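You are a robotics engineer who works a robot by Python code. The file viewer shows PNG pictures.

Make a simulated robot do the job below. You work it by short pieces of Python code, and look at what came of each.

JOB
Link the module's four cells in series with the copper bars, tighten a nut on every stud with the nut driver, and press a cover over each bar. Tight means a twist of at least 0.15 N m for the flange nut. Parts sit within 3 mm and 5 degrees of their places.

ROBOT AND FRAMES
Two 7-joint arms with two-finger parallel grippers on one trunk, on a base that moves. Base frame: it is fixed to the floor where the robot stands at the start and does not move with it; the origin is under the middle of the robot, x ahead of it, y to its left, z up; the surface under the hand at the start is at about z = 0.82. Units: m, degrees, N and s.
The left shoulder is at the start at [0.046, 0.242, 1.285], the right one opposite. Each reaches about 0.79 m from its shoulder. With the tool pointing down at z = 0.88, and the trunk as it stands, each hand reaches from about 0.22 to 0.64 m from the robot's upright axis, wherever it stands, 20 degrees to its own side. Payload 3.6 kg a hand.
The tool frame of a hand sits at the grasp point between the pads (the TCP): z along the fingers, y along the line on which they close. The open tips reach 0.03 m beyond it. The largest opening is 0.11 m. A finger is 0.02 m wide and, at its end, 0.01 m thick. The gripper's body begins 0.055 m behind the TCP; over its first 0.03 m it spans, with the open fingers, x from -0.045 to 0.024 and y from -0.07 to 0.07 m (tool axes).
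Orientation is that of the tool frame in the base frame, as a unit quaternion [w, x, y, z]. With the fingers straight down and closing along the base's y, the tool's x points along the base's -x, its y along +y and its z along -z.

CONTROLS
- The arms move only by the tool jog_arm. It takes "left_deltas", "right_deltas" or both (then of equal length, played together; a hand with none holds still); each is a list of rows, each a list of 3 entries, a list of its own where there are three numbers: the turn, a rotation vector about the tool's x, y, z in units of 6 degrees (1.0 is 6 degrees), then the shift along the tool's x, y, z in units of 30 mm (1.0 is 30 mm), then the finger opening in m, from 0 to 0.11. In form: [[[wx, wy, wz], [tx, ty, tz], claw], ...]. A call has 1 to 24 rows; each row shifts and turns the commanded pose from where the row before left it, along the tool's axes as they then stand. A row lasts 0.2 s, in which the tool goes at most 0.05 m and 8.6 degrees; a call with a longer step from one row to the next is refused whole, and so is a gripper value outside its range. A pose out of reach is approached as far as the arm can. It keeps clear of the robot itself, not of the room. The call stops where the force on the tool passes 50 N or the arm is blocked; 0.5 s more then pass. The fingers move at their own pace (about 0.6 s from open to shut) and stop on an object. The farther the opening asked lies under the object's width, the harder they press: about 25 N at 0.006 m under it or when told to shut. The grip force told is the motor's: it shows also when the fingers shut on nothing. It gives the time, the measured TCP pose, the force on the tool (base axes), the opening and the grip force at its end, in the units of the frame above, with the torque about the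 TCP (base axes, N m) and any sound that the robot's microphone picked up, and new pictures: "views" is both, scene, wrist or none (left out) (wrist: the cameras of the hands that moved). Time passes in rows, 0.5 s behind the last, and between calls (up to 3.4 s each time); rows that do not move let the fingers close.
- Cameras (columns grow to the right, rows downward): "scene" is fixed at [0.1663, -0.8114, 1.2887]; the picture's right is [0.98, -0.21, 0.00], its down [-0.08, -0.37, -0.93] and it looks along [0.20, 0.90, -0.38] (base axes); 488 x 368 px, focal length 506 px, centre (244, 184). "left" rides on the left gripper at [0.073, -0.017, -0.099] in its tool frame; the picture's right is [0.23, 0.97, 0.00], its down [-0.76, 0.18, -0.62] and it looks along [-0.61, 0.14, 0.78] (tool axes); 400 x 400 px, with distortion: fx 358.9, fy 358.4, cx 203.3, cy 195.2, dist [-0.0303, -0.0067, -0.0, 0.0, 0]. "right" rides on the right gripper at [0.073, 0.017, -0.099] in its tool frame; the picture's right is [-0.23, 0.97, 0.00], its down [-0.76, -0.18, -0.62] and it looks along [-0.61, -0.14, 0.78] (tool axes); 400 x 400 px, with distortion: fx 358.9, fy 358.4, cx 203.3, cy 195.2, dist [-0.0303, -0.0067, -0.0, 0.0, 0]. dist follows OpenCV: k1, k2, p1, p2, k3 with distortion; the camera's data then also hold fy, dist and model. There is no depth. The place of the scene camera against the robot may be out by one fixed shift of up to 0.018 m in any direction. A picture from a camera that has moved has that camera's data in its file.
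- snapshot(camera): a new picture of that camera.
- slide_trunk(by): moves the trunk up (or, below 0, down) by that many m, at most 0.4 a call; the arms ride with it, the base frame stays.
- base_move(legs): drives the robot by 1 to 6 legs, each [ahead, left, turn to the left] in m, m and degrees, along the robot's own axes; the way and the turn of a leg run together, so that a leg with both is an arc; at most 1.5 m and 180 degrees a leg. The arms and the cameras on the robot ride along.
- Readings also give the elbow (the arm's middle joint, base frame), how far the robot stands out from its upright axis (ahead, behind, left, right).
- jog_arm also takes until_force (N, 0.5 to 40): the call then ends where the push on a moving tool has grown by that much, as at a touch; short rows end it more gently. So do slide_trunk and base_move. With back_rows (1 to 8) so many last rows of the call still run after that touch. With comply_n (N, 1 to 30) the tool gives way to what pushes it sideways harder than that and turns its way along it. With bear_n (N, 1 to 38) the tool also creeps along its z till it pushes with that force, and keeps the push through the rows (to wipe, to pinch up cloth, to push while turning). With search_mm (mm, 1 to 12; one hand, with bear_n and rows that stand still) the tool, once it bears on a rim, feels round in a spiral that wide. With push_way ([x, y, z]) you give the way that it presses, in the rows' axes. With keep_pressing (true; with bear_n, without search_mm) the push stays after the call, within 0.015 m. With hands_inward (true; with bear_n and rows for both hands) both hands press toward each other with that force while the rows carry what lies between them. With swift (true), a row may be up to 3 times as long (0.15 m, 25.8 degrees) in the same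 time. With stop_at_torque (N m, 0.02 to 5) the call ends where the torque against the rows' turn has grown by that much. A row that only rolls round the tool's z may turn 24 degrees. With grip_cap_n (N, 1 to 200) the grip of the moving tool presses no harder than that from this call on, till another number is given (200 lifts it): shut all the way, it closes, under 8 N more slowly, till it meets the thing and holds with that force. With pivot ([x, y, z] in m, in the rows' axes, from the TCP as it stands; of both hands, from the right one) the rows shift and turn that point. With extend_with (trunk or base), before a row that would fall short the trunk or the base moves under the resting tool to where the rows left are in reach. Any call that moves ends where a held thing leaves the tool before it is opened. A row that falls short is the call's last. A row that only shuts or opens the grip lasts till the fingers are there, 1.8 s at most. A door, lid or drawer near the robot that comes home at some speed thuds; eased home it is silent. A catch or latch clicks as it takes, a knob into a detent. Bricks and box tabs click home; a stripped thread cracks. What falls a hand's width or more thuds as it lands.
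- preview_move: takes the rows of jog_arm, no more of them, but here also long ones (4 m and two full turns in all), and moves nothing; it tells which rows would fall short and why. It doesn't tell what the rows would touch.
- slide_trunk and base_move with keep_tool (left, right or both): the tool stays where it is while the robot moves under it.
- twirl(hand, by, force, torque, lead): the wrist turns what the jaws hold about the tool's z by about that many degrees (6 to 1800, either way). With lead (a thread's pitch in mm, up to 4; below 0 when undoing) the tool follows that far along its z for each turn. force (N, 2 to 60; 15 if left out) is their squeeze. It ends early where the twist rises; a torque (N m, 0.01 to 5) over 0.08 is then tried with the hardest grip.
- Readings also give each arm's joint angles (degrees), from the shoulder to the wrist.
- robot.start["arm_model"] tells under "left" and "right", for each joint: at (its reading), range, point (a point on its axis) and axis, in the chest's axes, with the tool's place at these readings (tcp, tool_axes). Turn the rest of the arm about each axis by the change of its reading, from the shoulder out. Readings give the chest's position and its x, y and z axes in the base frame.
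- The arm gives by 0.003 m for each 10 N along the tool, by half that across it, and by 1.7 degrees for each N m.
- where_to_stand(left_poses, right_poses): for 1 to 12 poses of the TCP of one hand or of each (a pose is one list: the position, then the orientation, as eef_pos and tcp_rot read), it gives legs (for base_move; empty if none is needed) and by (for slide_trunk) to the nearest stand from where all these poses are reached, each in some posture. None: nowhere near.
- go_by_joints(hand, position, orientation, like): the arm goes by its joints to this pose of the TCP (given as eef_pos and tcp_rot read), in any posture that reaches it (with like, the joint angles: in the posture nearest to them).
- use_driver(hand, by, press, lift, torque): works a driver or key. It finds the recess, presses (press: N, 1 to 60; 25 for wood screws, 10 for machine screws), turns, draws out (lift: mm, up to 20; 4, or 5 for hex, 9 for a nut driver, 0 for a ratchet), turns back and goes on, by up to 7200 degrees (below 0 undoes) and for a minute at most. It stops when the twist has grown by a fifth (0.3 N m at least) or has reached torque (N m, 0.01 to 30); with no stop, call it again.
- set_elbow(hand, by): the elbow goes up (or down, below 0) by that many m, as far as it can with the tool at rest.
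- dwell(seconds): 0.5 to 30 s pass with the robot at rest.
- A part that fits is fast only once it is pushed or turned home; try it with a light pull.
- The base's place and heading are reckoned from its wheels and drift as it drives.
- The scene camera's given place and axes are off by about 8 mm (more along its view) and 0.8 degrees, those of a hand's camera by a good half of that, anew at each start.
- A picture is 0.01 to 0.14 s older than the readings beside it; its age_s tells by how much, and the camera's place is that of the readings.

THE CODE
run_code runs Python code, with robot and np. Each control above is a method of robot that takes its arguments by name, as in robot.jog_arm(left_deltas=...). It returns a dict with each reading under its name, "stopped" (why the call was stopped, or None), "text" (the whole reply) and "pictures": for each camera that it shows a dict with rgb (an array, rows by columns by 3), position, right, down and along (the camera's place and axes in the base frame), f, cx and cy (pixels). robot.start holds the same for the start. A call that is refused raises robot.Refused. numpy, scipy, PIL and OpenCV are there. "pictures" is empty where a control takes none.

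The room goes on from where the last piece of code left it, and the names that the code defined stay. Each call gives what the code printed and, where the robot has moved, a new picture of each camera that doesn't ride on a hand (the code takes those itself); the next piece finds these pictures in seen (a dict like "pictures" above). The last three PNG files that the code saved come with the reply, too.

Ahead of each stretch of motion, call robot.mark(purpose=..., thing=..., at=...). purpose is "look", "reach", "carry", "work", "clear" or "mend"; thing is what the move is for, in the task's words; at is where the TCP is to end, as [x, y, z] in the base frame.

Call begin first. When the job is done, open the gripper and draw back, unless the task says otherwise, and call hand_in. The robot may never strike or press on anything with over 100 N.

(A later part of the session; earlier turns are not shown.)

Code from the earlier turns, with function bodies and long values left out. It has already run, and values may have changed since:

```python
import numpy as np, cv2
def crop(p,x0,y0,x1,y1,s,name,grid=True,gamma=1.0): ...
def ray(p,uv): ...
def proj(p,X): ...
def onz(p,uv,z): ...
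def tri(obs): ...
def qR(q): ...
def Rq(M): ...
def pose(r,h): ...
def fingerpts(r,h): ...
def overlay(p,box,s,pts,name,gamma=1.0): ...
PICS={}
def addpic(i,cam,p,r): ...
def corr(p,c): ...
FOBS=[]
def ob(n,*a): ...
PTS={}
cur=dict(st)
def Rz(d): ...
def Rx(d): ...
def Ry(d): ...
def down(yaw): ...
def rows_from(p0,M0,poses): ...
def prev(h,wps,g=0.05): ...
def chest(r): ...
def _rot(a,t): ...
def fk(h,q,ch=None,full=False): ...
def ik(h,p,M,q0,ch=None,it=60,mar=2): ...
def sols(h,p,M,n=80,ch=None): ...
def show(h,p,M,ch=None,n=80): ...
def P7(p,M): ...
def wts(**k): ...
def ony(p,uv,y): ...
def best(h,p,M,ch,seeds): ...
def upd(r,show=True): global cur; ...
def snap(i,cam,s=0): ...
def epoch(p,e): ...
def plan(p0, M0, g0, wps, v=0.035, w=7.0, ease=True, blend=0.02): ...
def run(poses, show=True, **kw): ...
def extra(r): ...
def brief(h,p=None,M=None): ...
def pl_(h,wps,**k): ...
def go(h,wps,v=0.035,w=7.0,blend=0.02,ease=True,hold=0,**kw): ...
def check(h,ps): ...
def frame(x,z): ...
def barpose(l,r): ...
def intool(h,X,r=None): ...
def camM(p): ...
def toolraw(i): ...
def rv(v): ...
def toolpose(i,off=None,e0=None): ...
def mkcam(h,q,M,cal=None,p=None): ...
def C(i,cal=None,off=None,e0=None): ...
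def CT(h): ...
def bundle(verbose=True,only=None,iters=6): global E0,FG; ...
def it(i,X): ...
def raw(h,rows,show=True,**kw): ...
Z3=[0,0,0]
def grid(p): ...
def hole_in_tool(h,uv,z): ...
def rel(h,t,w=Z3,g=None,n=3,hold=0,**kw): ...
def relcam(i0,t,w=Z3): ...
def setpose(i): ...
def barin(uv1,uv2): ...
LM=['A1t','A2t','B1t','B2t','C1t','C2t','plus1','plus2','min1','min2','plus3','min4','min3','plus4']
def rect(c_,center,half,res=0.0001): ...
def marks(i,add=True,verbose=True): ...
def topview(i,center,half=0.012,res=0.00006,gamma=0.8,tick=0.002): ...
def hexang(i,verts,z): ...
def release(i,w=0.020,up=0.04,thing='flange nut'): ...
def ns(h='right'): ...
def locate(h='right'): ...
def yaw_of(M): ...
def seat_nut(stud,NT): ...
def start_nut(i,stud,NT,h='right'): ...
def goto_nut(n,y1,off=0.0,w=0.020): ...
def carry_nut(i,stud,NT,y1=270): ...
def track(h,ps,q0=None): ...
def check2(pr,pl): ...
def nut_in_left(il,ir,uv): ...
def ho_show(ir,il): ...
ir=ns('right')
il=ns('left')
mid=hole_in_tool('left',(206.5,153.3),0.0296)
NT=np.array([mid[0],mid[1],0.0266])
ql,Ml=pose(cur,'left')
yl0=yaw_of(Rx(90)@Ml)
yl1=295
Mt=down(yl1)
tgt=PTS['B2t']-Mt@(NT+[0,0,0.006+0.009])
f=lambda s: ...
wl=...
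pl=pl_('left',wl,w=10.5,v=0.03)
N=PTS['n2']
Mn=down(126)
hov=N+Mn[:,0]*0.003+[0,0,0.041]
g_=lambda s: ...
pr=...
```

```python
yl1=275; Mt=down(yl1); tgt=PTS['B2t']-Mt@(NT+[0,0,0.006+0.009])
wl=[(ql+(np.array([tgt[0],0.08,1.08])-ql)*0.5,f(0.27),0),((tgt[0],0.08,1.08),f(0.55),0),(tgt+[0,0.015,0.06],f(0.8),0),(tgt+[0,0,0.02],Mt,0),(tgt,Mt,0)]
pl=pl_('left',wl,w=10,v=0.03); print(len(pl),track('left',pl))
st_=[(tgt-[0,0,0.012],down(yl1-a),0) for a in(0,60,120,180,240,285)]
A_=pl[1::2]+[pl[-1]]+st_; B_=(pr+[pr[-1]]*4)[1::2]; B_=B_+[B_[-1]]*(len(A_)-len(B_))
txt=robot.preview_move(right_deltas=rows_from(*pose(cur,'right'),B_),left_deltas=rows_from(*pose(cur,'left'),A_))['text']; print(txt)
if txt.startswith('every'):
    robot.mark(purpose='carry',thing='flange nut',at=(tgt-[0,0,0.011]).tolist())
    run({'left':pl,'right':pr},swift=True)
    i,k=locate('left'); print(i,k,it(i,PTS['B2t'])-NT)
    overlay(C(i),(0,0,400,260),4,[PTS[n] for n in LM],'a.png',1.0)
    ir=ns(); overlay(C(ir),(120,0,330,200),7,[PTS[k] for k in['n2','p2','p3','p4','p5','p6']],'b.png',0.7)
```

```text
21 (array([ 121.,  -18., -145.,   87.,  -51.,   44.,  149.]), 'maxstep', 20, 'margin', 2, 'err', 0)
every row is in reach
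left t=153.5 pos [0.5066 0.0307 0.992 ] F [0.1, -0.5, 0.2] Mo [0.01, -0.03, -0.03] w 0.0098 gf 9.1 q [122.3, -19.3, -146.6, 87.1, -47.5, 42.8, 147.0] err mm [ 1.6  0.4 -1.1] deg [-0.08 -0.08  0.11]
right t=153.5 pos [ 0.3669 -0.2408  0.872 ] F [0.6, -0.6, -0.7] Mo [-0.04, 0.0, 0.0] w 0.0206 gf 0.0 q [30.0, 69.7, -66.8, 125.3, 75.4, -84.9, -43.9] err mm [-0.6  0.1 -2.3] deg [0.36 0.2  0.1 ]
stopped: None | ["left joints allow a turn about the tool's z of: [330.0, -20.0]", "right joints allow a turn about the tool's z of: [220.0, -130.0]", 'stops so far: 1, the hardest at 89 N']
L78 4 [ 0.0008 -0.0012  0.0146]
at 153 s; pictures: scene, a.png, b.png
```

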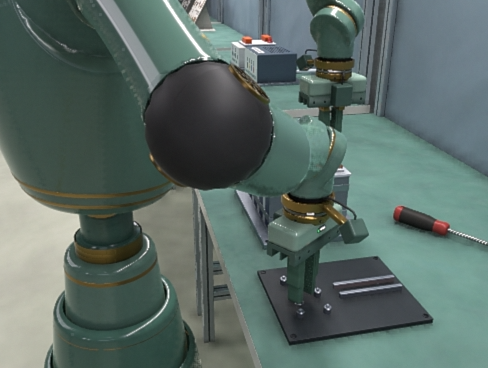

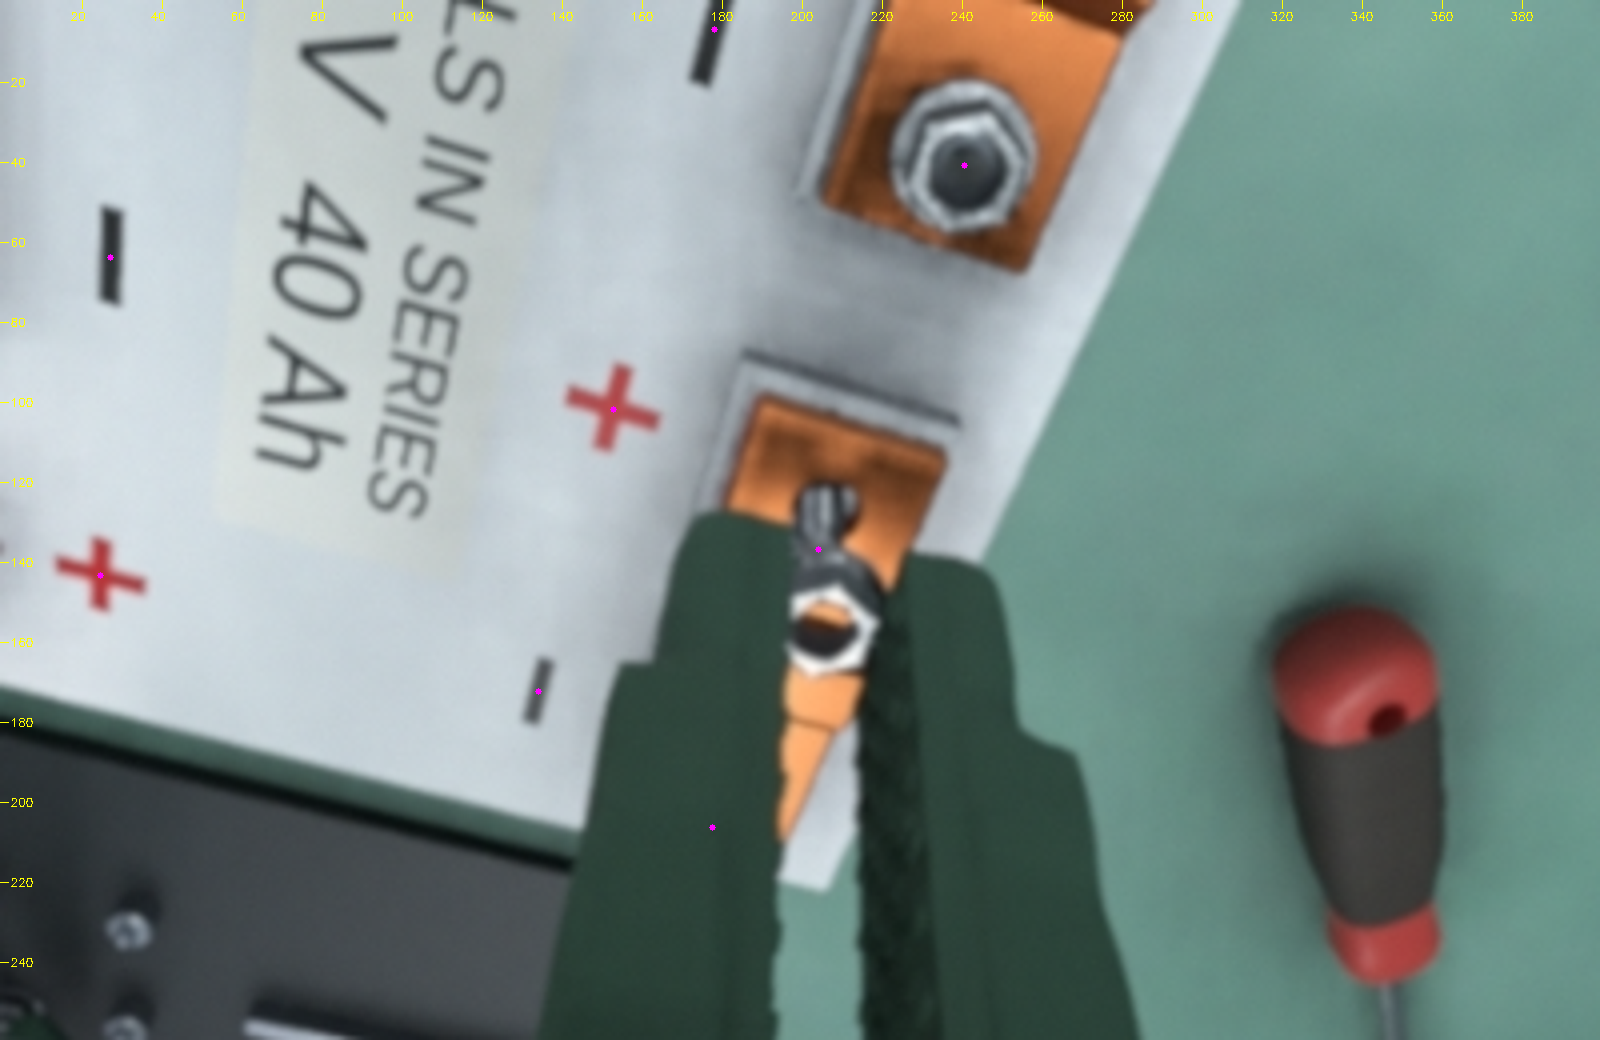

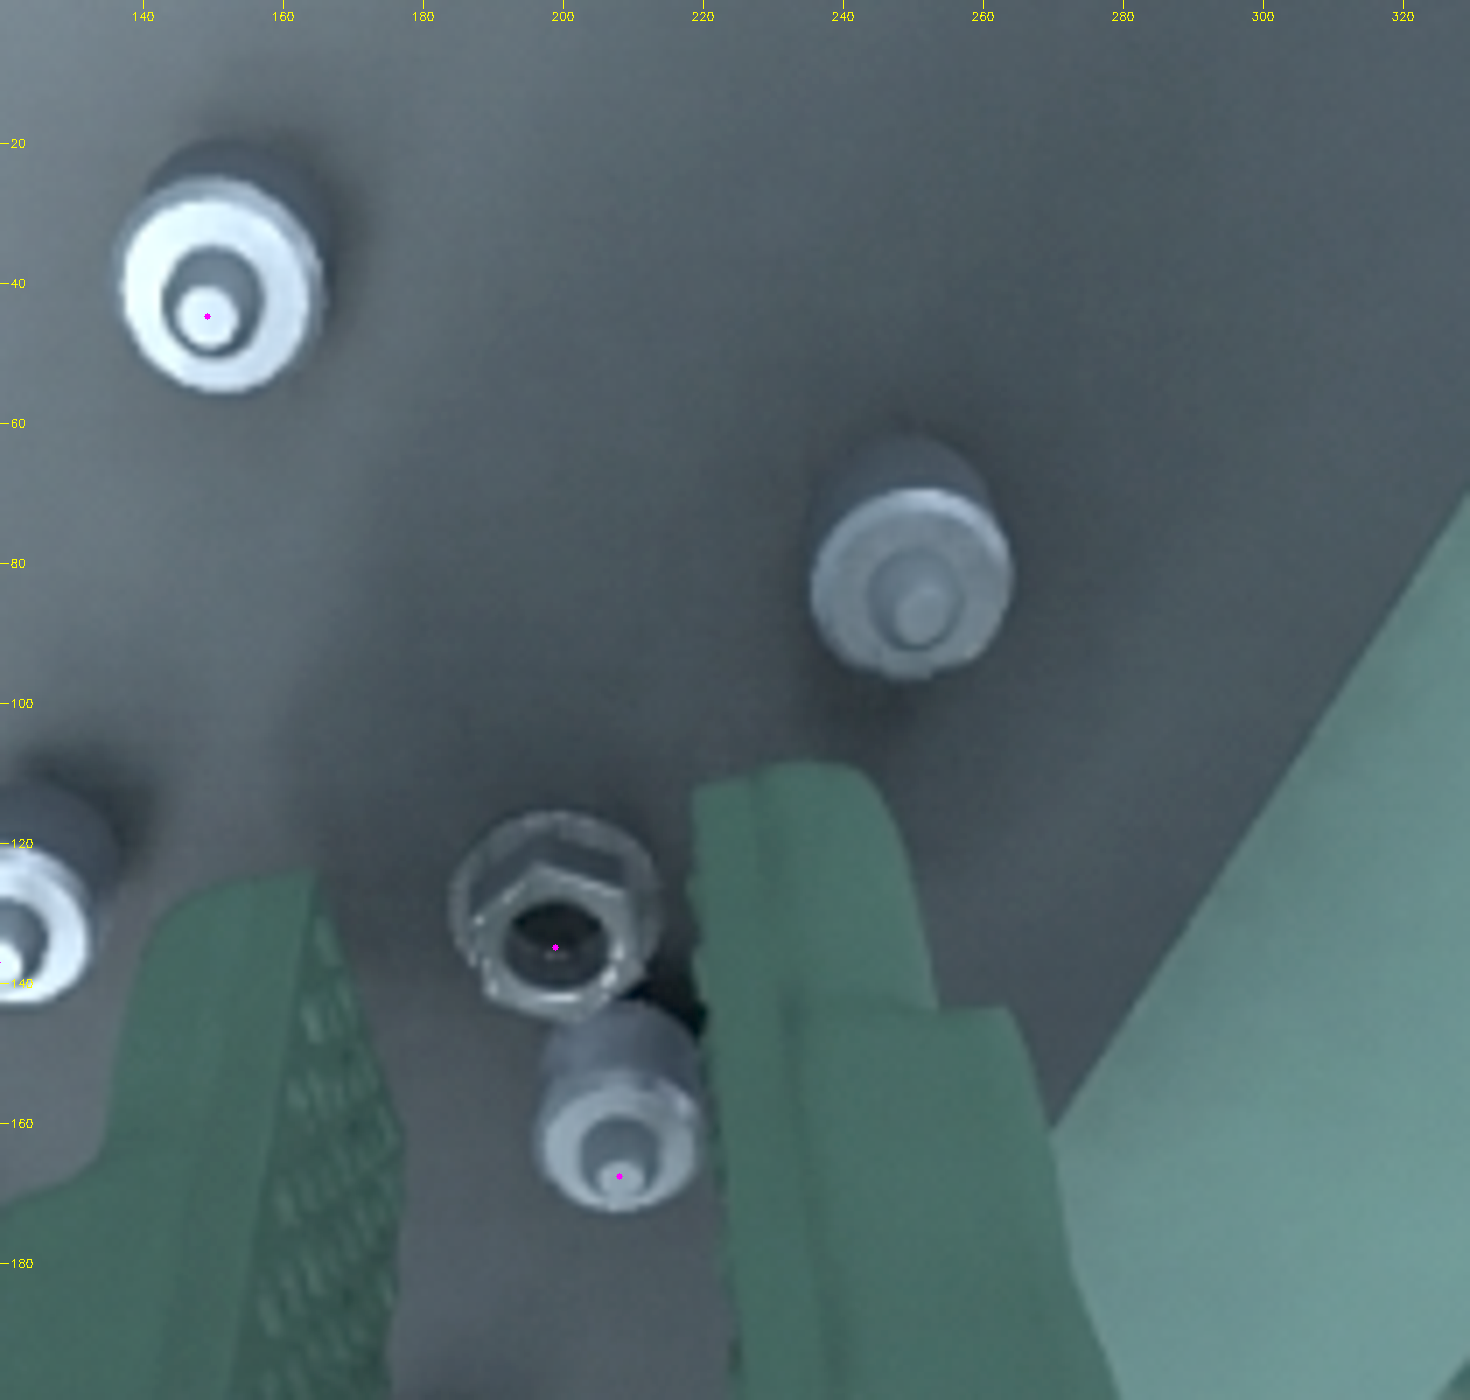

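```python
IR2=ir; ILD=i
ob('dhole',i,(346,179.2)); FOBS.append((i,'left',(1,1,0),(226.3,137),1.0)); bundle(only=['dh'],iters=2)
crop(PICS[i][1],180,120,240,180,14,'b.png',gamma=1.0)
NT=hole_in_tool('left',(205.9,157.0),0.0266); print(NT)
def seat_nut(stud,NT,h='right'):
    i,k=locate(h); d=it(i,PTS[stud+'t'])-NT; print(i,k,d); assert k>=2
    rel(h,d-[0,0,0.008],n=3,show=False)
    i,k=locate(h); d=it(i,PTS[stud+'t'])-NT; print(i,k,d); assert k>=2 and np.hypot(*d[:2])<0.002
    raw(h,[(Z3,[d[0],d[1],0.0006],0)]+[(Z3,[0,0,0.0011],0)]*7,until_force=3)
    i,k=locate(h); d=it(i,PTS[stud+'t'])-NT; print(i,k,d)
    overlay(C(i),(140,60,300,200),6,[PTS[n] for n in LM],'a.png',0.7); return i,d
i,d=seat_nut('B2',NT,'left')
```

```text
scene [-16.2354   8.7169   2.7381] [-1.4994  0.696  -0.1032] sd [1.3 1.2 1.2]
left [-0.6159 -5.1829  0.1423] [-0.1845 -0.2003 -0.5935] sd [0.4 0.4 0.5]
right [1.4472 0.479  0.1782] [-0.2795  0.4242 -0.0503] sd [0.2 0.3 0.4]
FG [0.0097 0.0299 0.0009] E0 [ 0.002  -0.0007 -0.0001] cost 94.6 finger res 1.3
big: []
off {'R27': [0.2, -0.0, -0.0], 'R33': [-0.2, -0.9, -0.2], 'R19': [0.4, -0.2, -0.3], 'R43': [-0.4, 0.3, 0.1]}
dhole [ 0.6473 -0.0245  0.8488] [1.1 0.6 1.6]
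[ 0.0005 -0.0002  0.0266]
L80 4 [ 0.0007 -0.0009  0.0147]
L81 4 [-0.0012 -0.0001  0.0088]
left t=155.7 pos [0.5058 0.0316 0.9857] F [-0.5, -0.1, -1.0] Mo [0.0, 0.04, -0.01] w 0.0098 gf 9.0 q [118.6, -16.3, -143.4, 86.8, -57.5, 45.2, 152.1]
stopped: stopped in row 3 (left hand): the force on the tool changed by as much as was asked; the commanded pose now lies on the row's line, as far along as the tool got | ["left joints allow a turn about the tool's z of: [330.0, -20.0]", 'stops so far: 1, the hardest at 89 N', "stopped in row 3 (left hand): the force on the tool changed by as much as was asked; the commanded pose now lies on the row's line, as far along as the tool got"]
L82 4 [-0.0003  0.0002  0.0079]
at 156 s; pictures: scene, b.png, a.png
```

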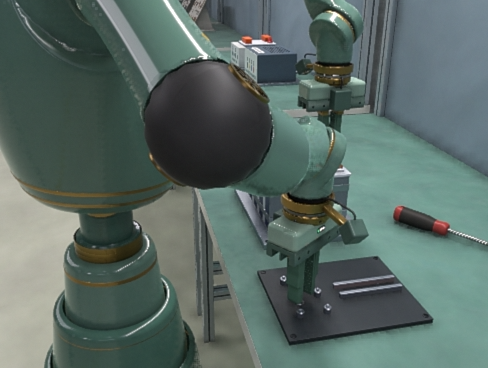

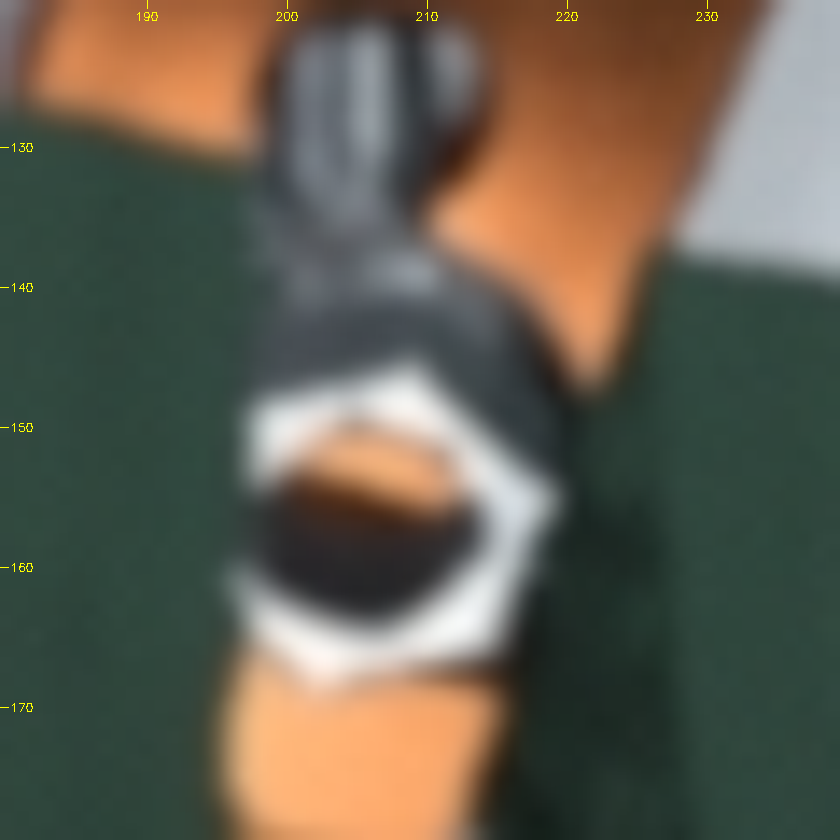

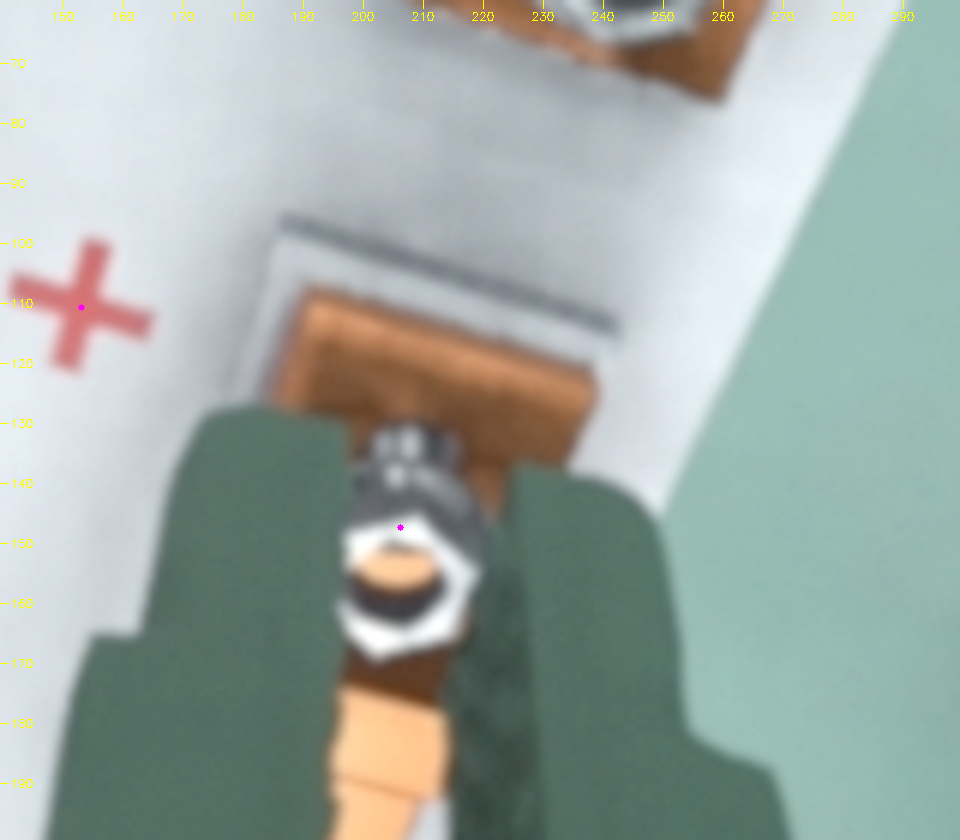

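```python
raw('left',[(Z3,[0,0,0.0011],0)]*7,until_force=3.5)
i,k=locate('left'); d=it(i,PTS['B2t'])-NT; print(i,k,d)
overlay(C(i),(140,60,300,200),6,[PTS[n] for n in LM],'a.png',0.9)
```

```text
left t=157.3 pos [0.5059 0.0321 0.9836] F [-1.2, 0.1, -0.3] Mo [0.0, 0.04, 0.05] w 0.0098 gf 9.1 q [116.9, -13.6, -139.9, 87.2, -64.9, 48.6, 155.0]
stopped: stopped in row 5 (left hand): the force on the tool changed by as much as was asked; the commanded pose now lies on the row's line, as far along as the tool got | ["left joints allow a turn about the tool's z of: [330.0, -20.0]", 'stops so far: 1, the hardest at 89 N', "stopped in row 5 (left hand): the force on the tool changed by as much as was asked; the commanded pose now lies on the row's line, as far along as the tool got"]
L83 4 [-0.0008 -0.0002  0.0056]
at 157 s; pictures: scene, a.png
```

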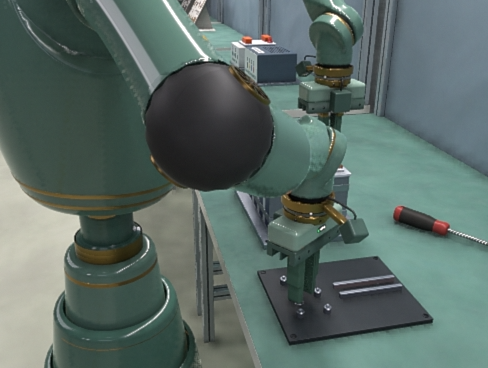

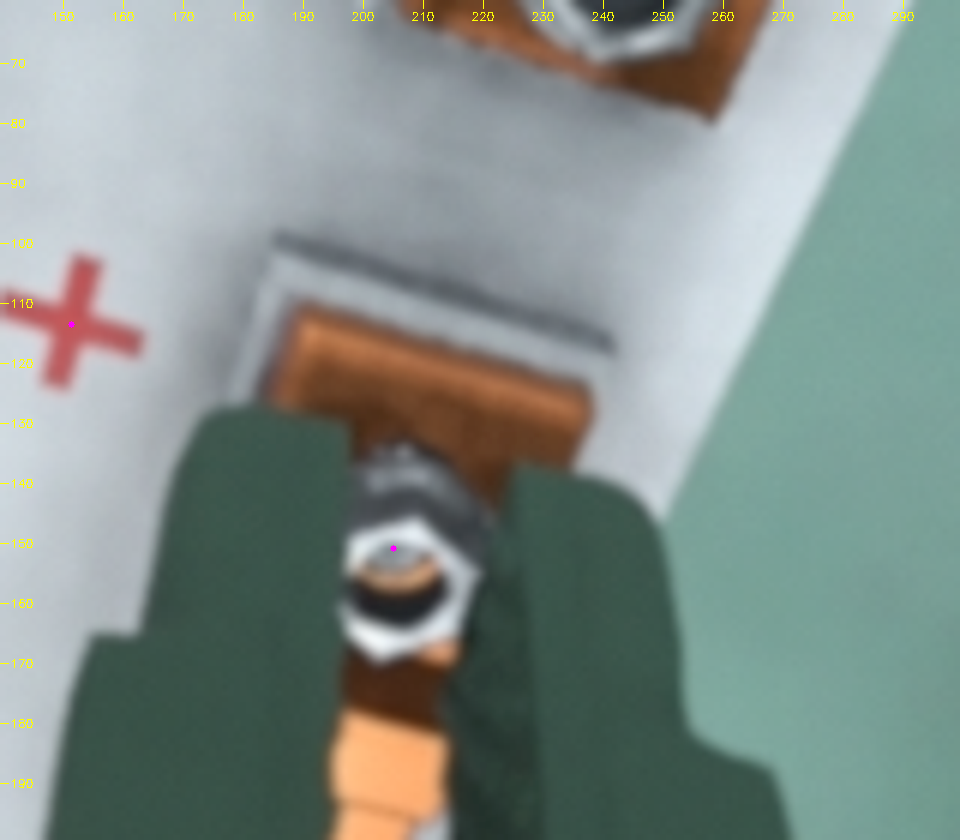

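```python
raw('left',[(Z3,[-0.0005,-0.0001,0.0005],0)]+[(Z3,Z3,0)]*3,bear_n=3)
i,k=locate('left'); d=it(i,PTS['B2t'])-NT; print(i,k,d)
overlay(C(i),(140,60,300,200),6,[PTS[n] for n in LM],'a.png',0.9)
```

```text
left t=158.2 pos [0.5044 0.0317 0.982 ] F [1.4, 0.9, 3.7] Mo [0.05, -0.02, -0.01] w 0.0098 gf 8.9 q [116.7, -13.7, -140.1, 87.2, -65.0, 48.3, 155.4]
stopped: None | ["left joints allow a turn about the tool's z of: [330.0, -20.0]", 'stops so far: 1, the hardest at 89 N']
L84 5 [-0.0006  0.0004  0.0043]
at 158 s; pictures: scene, a.png
```

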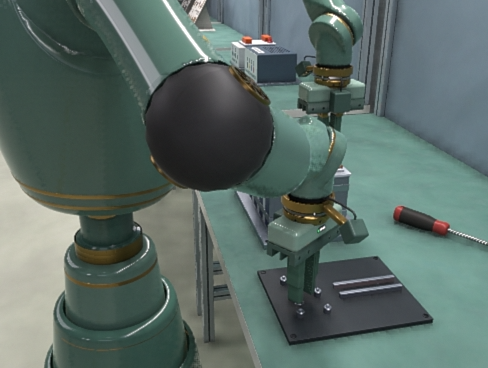

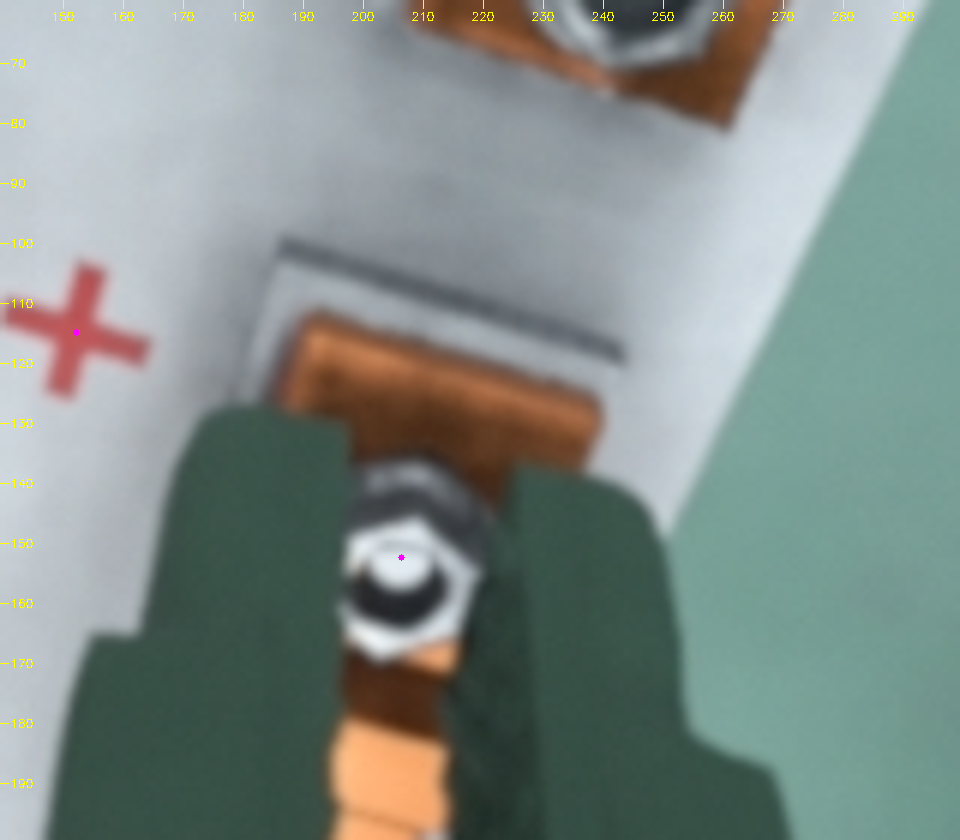

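```python
ang=[8,18]+[22]*11+[12,5]; print(sum(ang))
i,d=start_nut(i,'B2',NT-[0.0003,0,0],'left')
```

```text
285
left t=161.6 pos [0.5048 0.0305 0.9816] F [-0.7, 2.8, 1.3] Mo [0.08, 0.06, 0.04] w 0.0098 gf 9.1 q [107.5, -5.3, -127.6, 86.8, -87.9, 62.6, -126.0]
stopped: None | ["left joints allow a turn about the tool's z of: [40.0, -300.0]", 'stops so far: 1, the hardest at 89 N']
L85 3 [-0.0006  0.0003  0.003 ] [0.5046 0.031  0.9806]
at 162 s; pictures: scene, a.png
```

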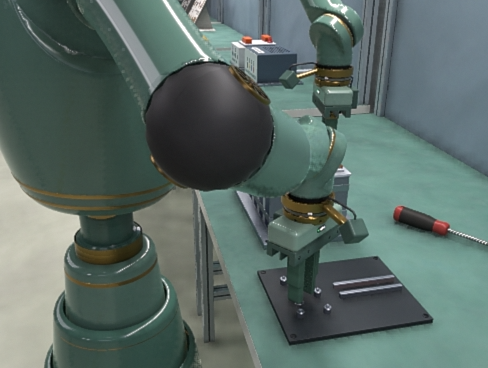

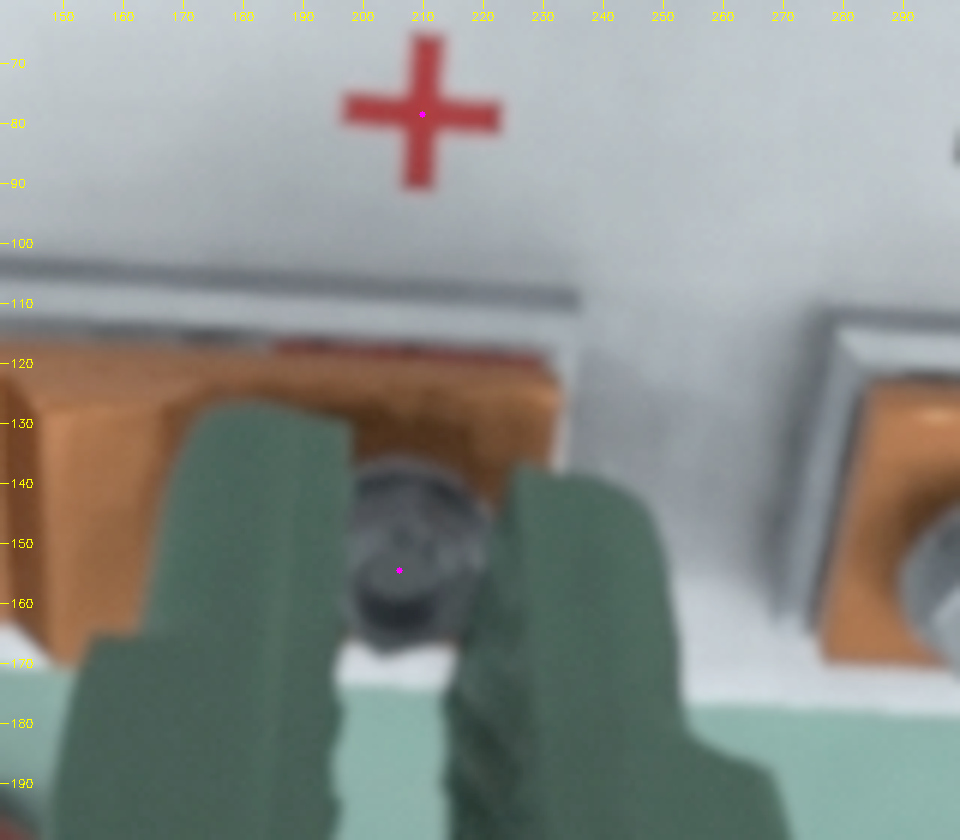

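```python
z0=toolpose(i)[0][2]
raw('left',[(Z3,[0,0,-0.0007],0)]*4+[(Z3,Z3,0)]*2,until_force=5)
i,k=locate('left'); print(it(i,PTS['B2t'])-NT,toolpose(i)[0][2]-z0)
overlay(C(i),(160,110,260,190),7,[PTS[n] for n in LM],'a.png',0.9)
```

```text
left t=162.9 pos [0.5049 0.0304 0.9816] F [-0.5, 2.8, 1.6] Mo [0.08, 0.02, 0.01] w 0.0098 gf 9.0 q [107.5, -5.4, -127.6, 86.6, -87.8, 62.8, -126.2]
stopped: None | ["left joints allow a turn about the tool's z of: [40.0, -300.0]", 'stops so far: 1, the hardest at 89 N']
[-0.0008  0.0002  0.003 ] 2.4274675413549218e-05
at 163 s; pictures: scene, a.png
```

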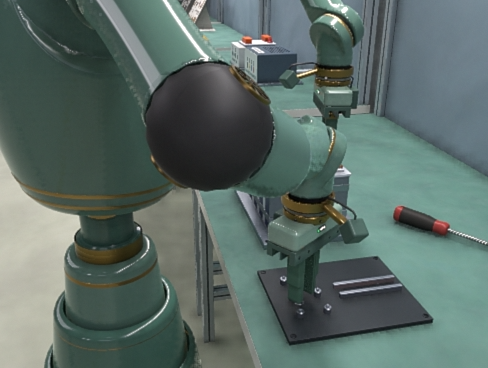

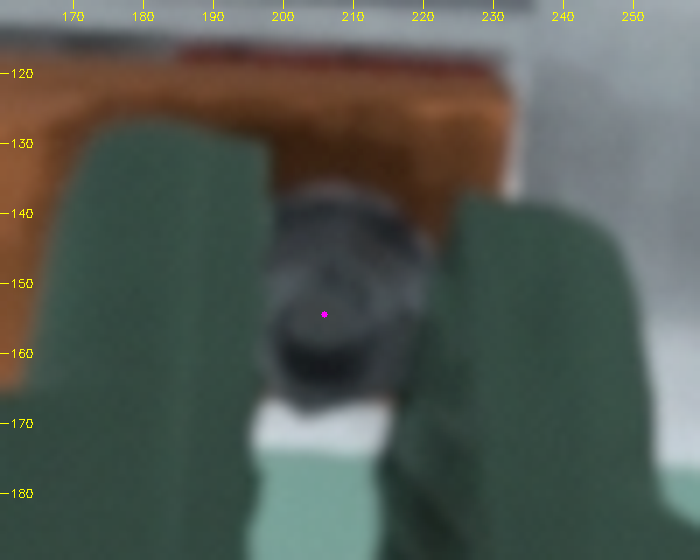

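```python
raw('left',[(Z3,[0,0,-0.0007],0)]*5+[(Z3,Z3,0)]*2,until_force=4.5)
i,k=locate('left'); print(it(i,PTS['B2t'])-NT,toolpose(i)[0][2]-z0)
overlay(C(i),(160,110,260,190),7,[PTS[n] for n in LM],'a.png',0.9)
```

```text
left t=164.6 pos [0.5053 0.0302 0.9865] F [0.0, 0.2, -0.6] Mo [0.01, 0.0, 0.02] w 0.0 gf 4.6 q [108.1, -5.3, -127.2, 86.8, -87.5, 63.2, -126.5]
stopped: stopped in row 6 (left hand): the held thing left the tool; the commanded pose is now the measured one | ["left joints allow a turn about the tool's z of: [40.0, -300.0]", 'stops so far: 1, the hardest at 89 N', 'stopped in row 6 (left hand): the held thing left the tool; the commanded pose is now the measured one']
[-0.0001  0.0018  0.0083] 0.0053337426120304565
at 165 s; pictures: scene, a.png
```

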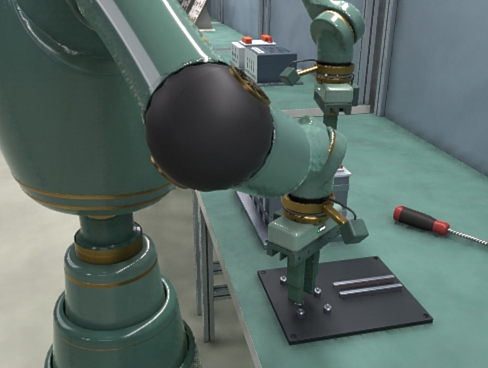

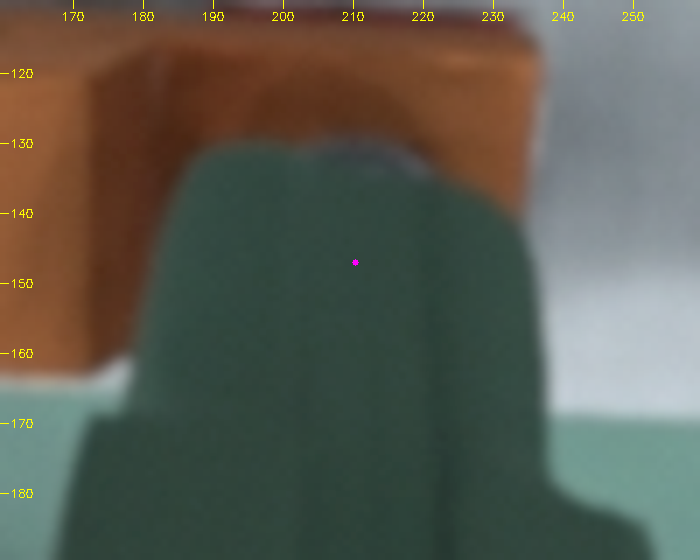

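```python
setpose(i); q,M=pose(cur,'left')
robot.mark(purpose='clear',thing='flange nut',at=(q+[0,0,0.04]).tolist())
run({'left':[(q+[0,0,0.005],M,0.0),(q+[0,0,0.016],M,0.0),(q+[0,0,0.03],M,0.045),(q+[0,0,0.04],M,0.045)]})
i,k=locate('left'); print(k)
overlay(C(i),(100,0,400,200),5,[PTS[n] for n in LM],'a.png',1.0)
```

```text
left t=165.7 pos [0.5048 0.0298 1.0259] F [0.2, -1.0, -0.2] Mo [-0.01, 0.02, 0.01] w 0.0446 gf 0.0 q [112.7, -3.7, -124.4, 88.9, -85.4, 66.7, -128.5] err mm [-0.4  0.5 -0.1] deg [-0.11 -0.03 -0.18]
stopped: None | ["left joints allow a turn about the tool's z of: [40.0, -310.0]", 'stops so far: 1, the hardest at 89 N']
4
at 166 s; pictures: scene, a.png
```

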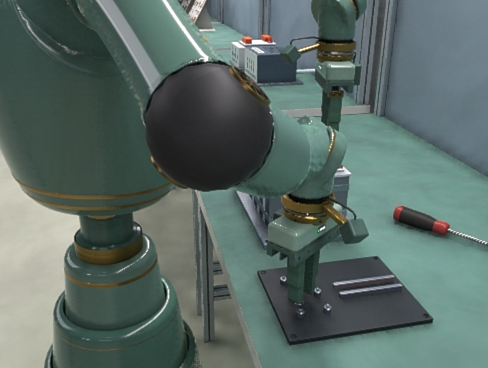

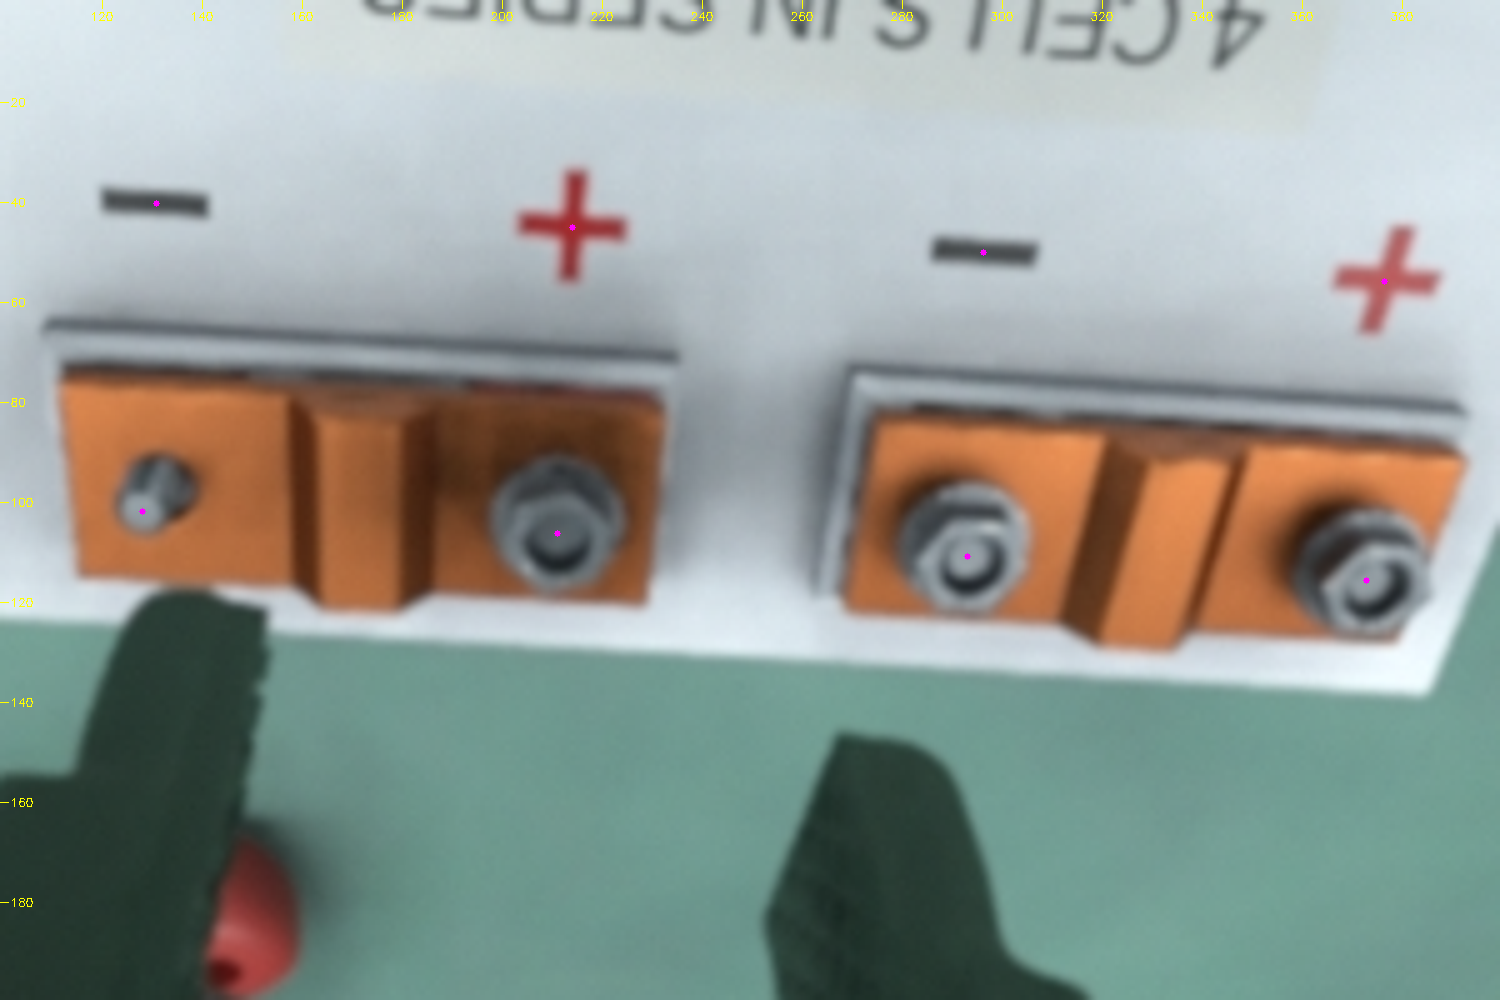

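```python
ob('dhole',i,(144.3,193.7))
ML=Rx(-90)@down(90); wait=np.array([0.50,0.24,1.11])
f=lambda s:Rx(-90*s)@down(-10+100*min(1,s*1.3))
pl=pl_('left',[((0.503,0.10,1.08),f(0.25),0.045),((0.50,0.18,1.11),f(0.6),0.05),(wait,ML,0.05)],w=8,v=0.03); print(track('left',pl)); check('left',pl)
robot.mark(purpose='clear',thing='module',at=wait.tolist())
run({'left':pl})
i=IR2
for n,uv in {'n2':(198.8,134.7),'p2':(208,167.7),'p4':(149.2,45)}.items(): ob(n,i,uv)
bundle(False,iters=2); a=it(i,PTS['n2']); print(a,it(i,PTS['p2']))
robot.mark(purpose='reach',thing='flange nut',at=(PTS['n2']+[0,0,0.026]).tolist())
rel('right',a-[-0.003,0,0.0264],n=4,until_force=3)
i=ns(); overlay(C(i),(120,20,330,200),7,[PTS[k] for k in['n2','p2','p3','p4','p5','p6']],'a.png',0.7)
```

```text
(array([  69.,   65.,  -90.,  103.,  -17.,   61., -132.]), 'maxstep', 9, 'margin', 19, 'err', 0)
left 19 every row is in reach
left t=170.6 pos [0.4997 0.2397 1.1115] F [0.6, -0.2, 0.3] Mo [0.01, -0.02, 0.02] w 0.0503 gf 0.0 q [69.0, 65.4, -89.9, 103.3, -16.9, 60.9, -131.3] err mm [-0.3 -0.3  1.5] deg [ 0.46 -0.11  0.11]
stopped: None | ["left joints allow a turn about the tool's z of: [70.0, -330.0]", 'stops so far: 1, the hardest at 89 N']
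[-0.003   0.0001  0.039 ] [-0.0159  0.0013  0.0317]
right t=171.8 pos [ 0.3667 -0.2383  0.8579] F [-0.2, -0.1, 0.5] Mo [-0.01, -0.02, 0.01] w 0.0206 gf 0.0 q [29.1, 68.6, -67.2, 123.6, 73.7, -83.6, -44.6]
stopped: None | ["right joints allow a turn about the tool's z of: [220.0, -130.0]", 'stops so far: 1, the hardest at 89 N']
at 172 s; pictures: scene, a.png
```

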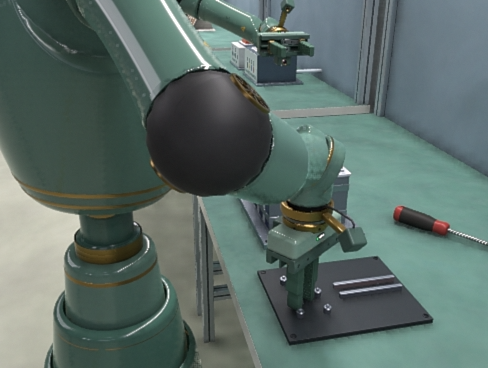

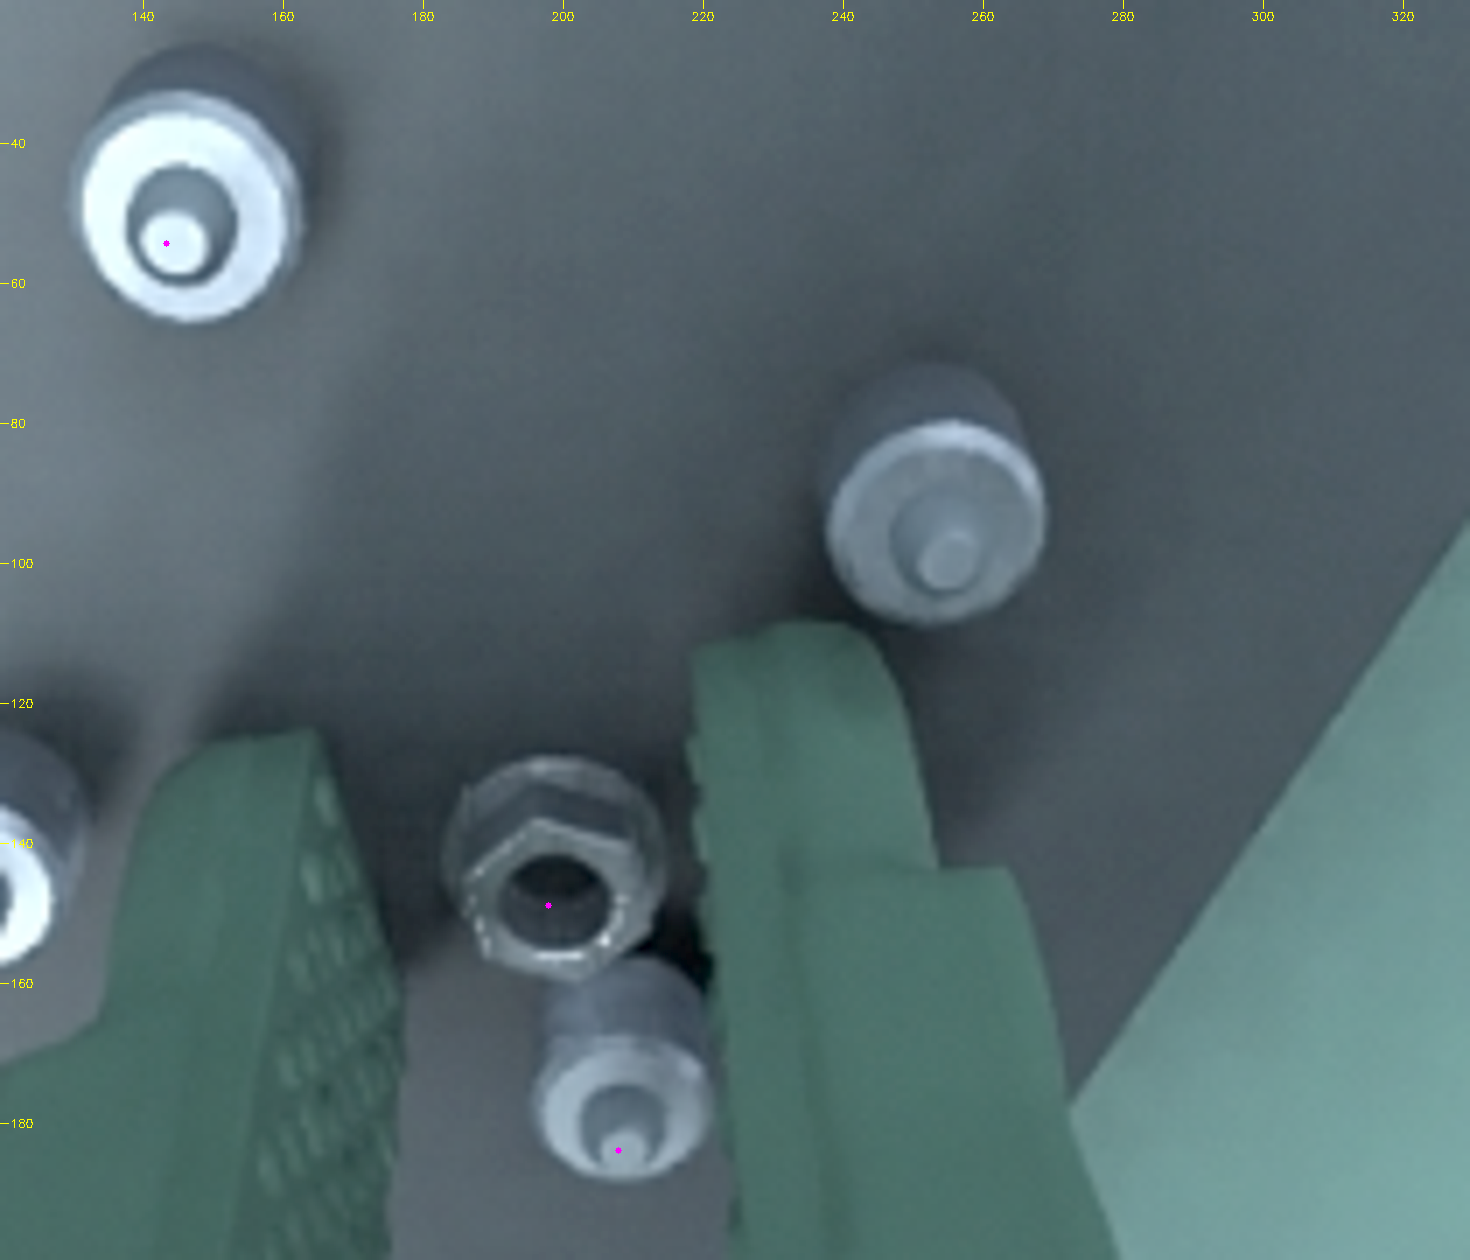

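```python
for n,uv in {'n2':(198.7,148.5),'p2':(208.5,184),'p4':(144.5,54.3),'p1':(255,99.7)}.items(): ob(n,i,uv)
ob('p1',IR2,(251,87.3))
bundle(False,iters=2); a=it(i,PTS['n2']); print(a,it(i,PTS['p2']))
if a[2]<0.0260: raw('right',[(Z3,[0,0,a[2]-0.0265],0.016)],show=False)
raw('right',[(Z3,Z3,0.0)]*2,grip_cap_n=6)
i=ns(); overlay(C(i),(120,20,330,200),7,[PTS[k] for k in['n2','p2','p3','p4','p5','p6']],'a.png',0.7)
```

```text
[-0.0022  0.0003  0.0262] [-0.0151  0.0014  0.0189]
right t=173.2 pos [ 0.3667 -0.2387  0.8584] F [0.2, 0.8, 1.6] Mo [-0.02, -0.02, 0.0] w 0.0099 gf 4.4 q [29.1, 68.7, -67.1, 123.6, 73.9, -83.6, -44.7]
stopped: None | ["right joints allow a turn about the tool's z of: [220.0, -130.0]", 'stops so far: 1, the hardest at 89 N']
at 173 s; pictures: scene, a.png
```

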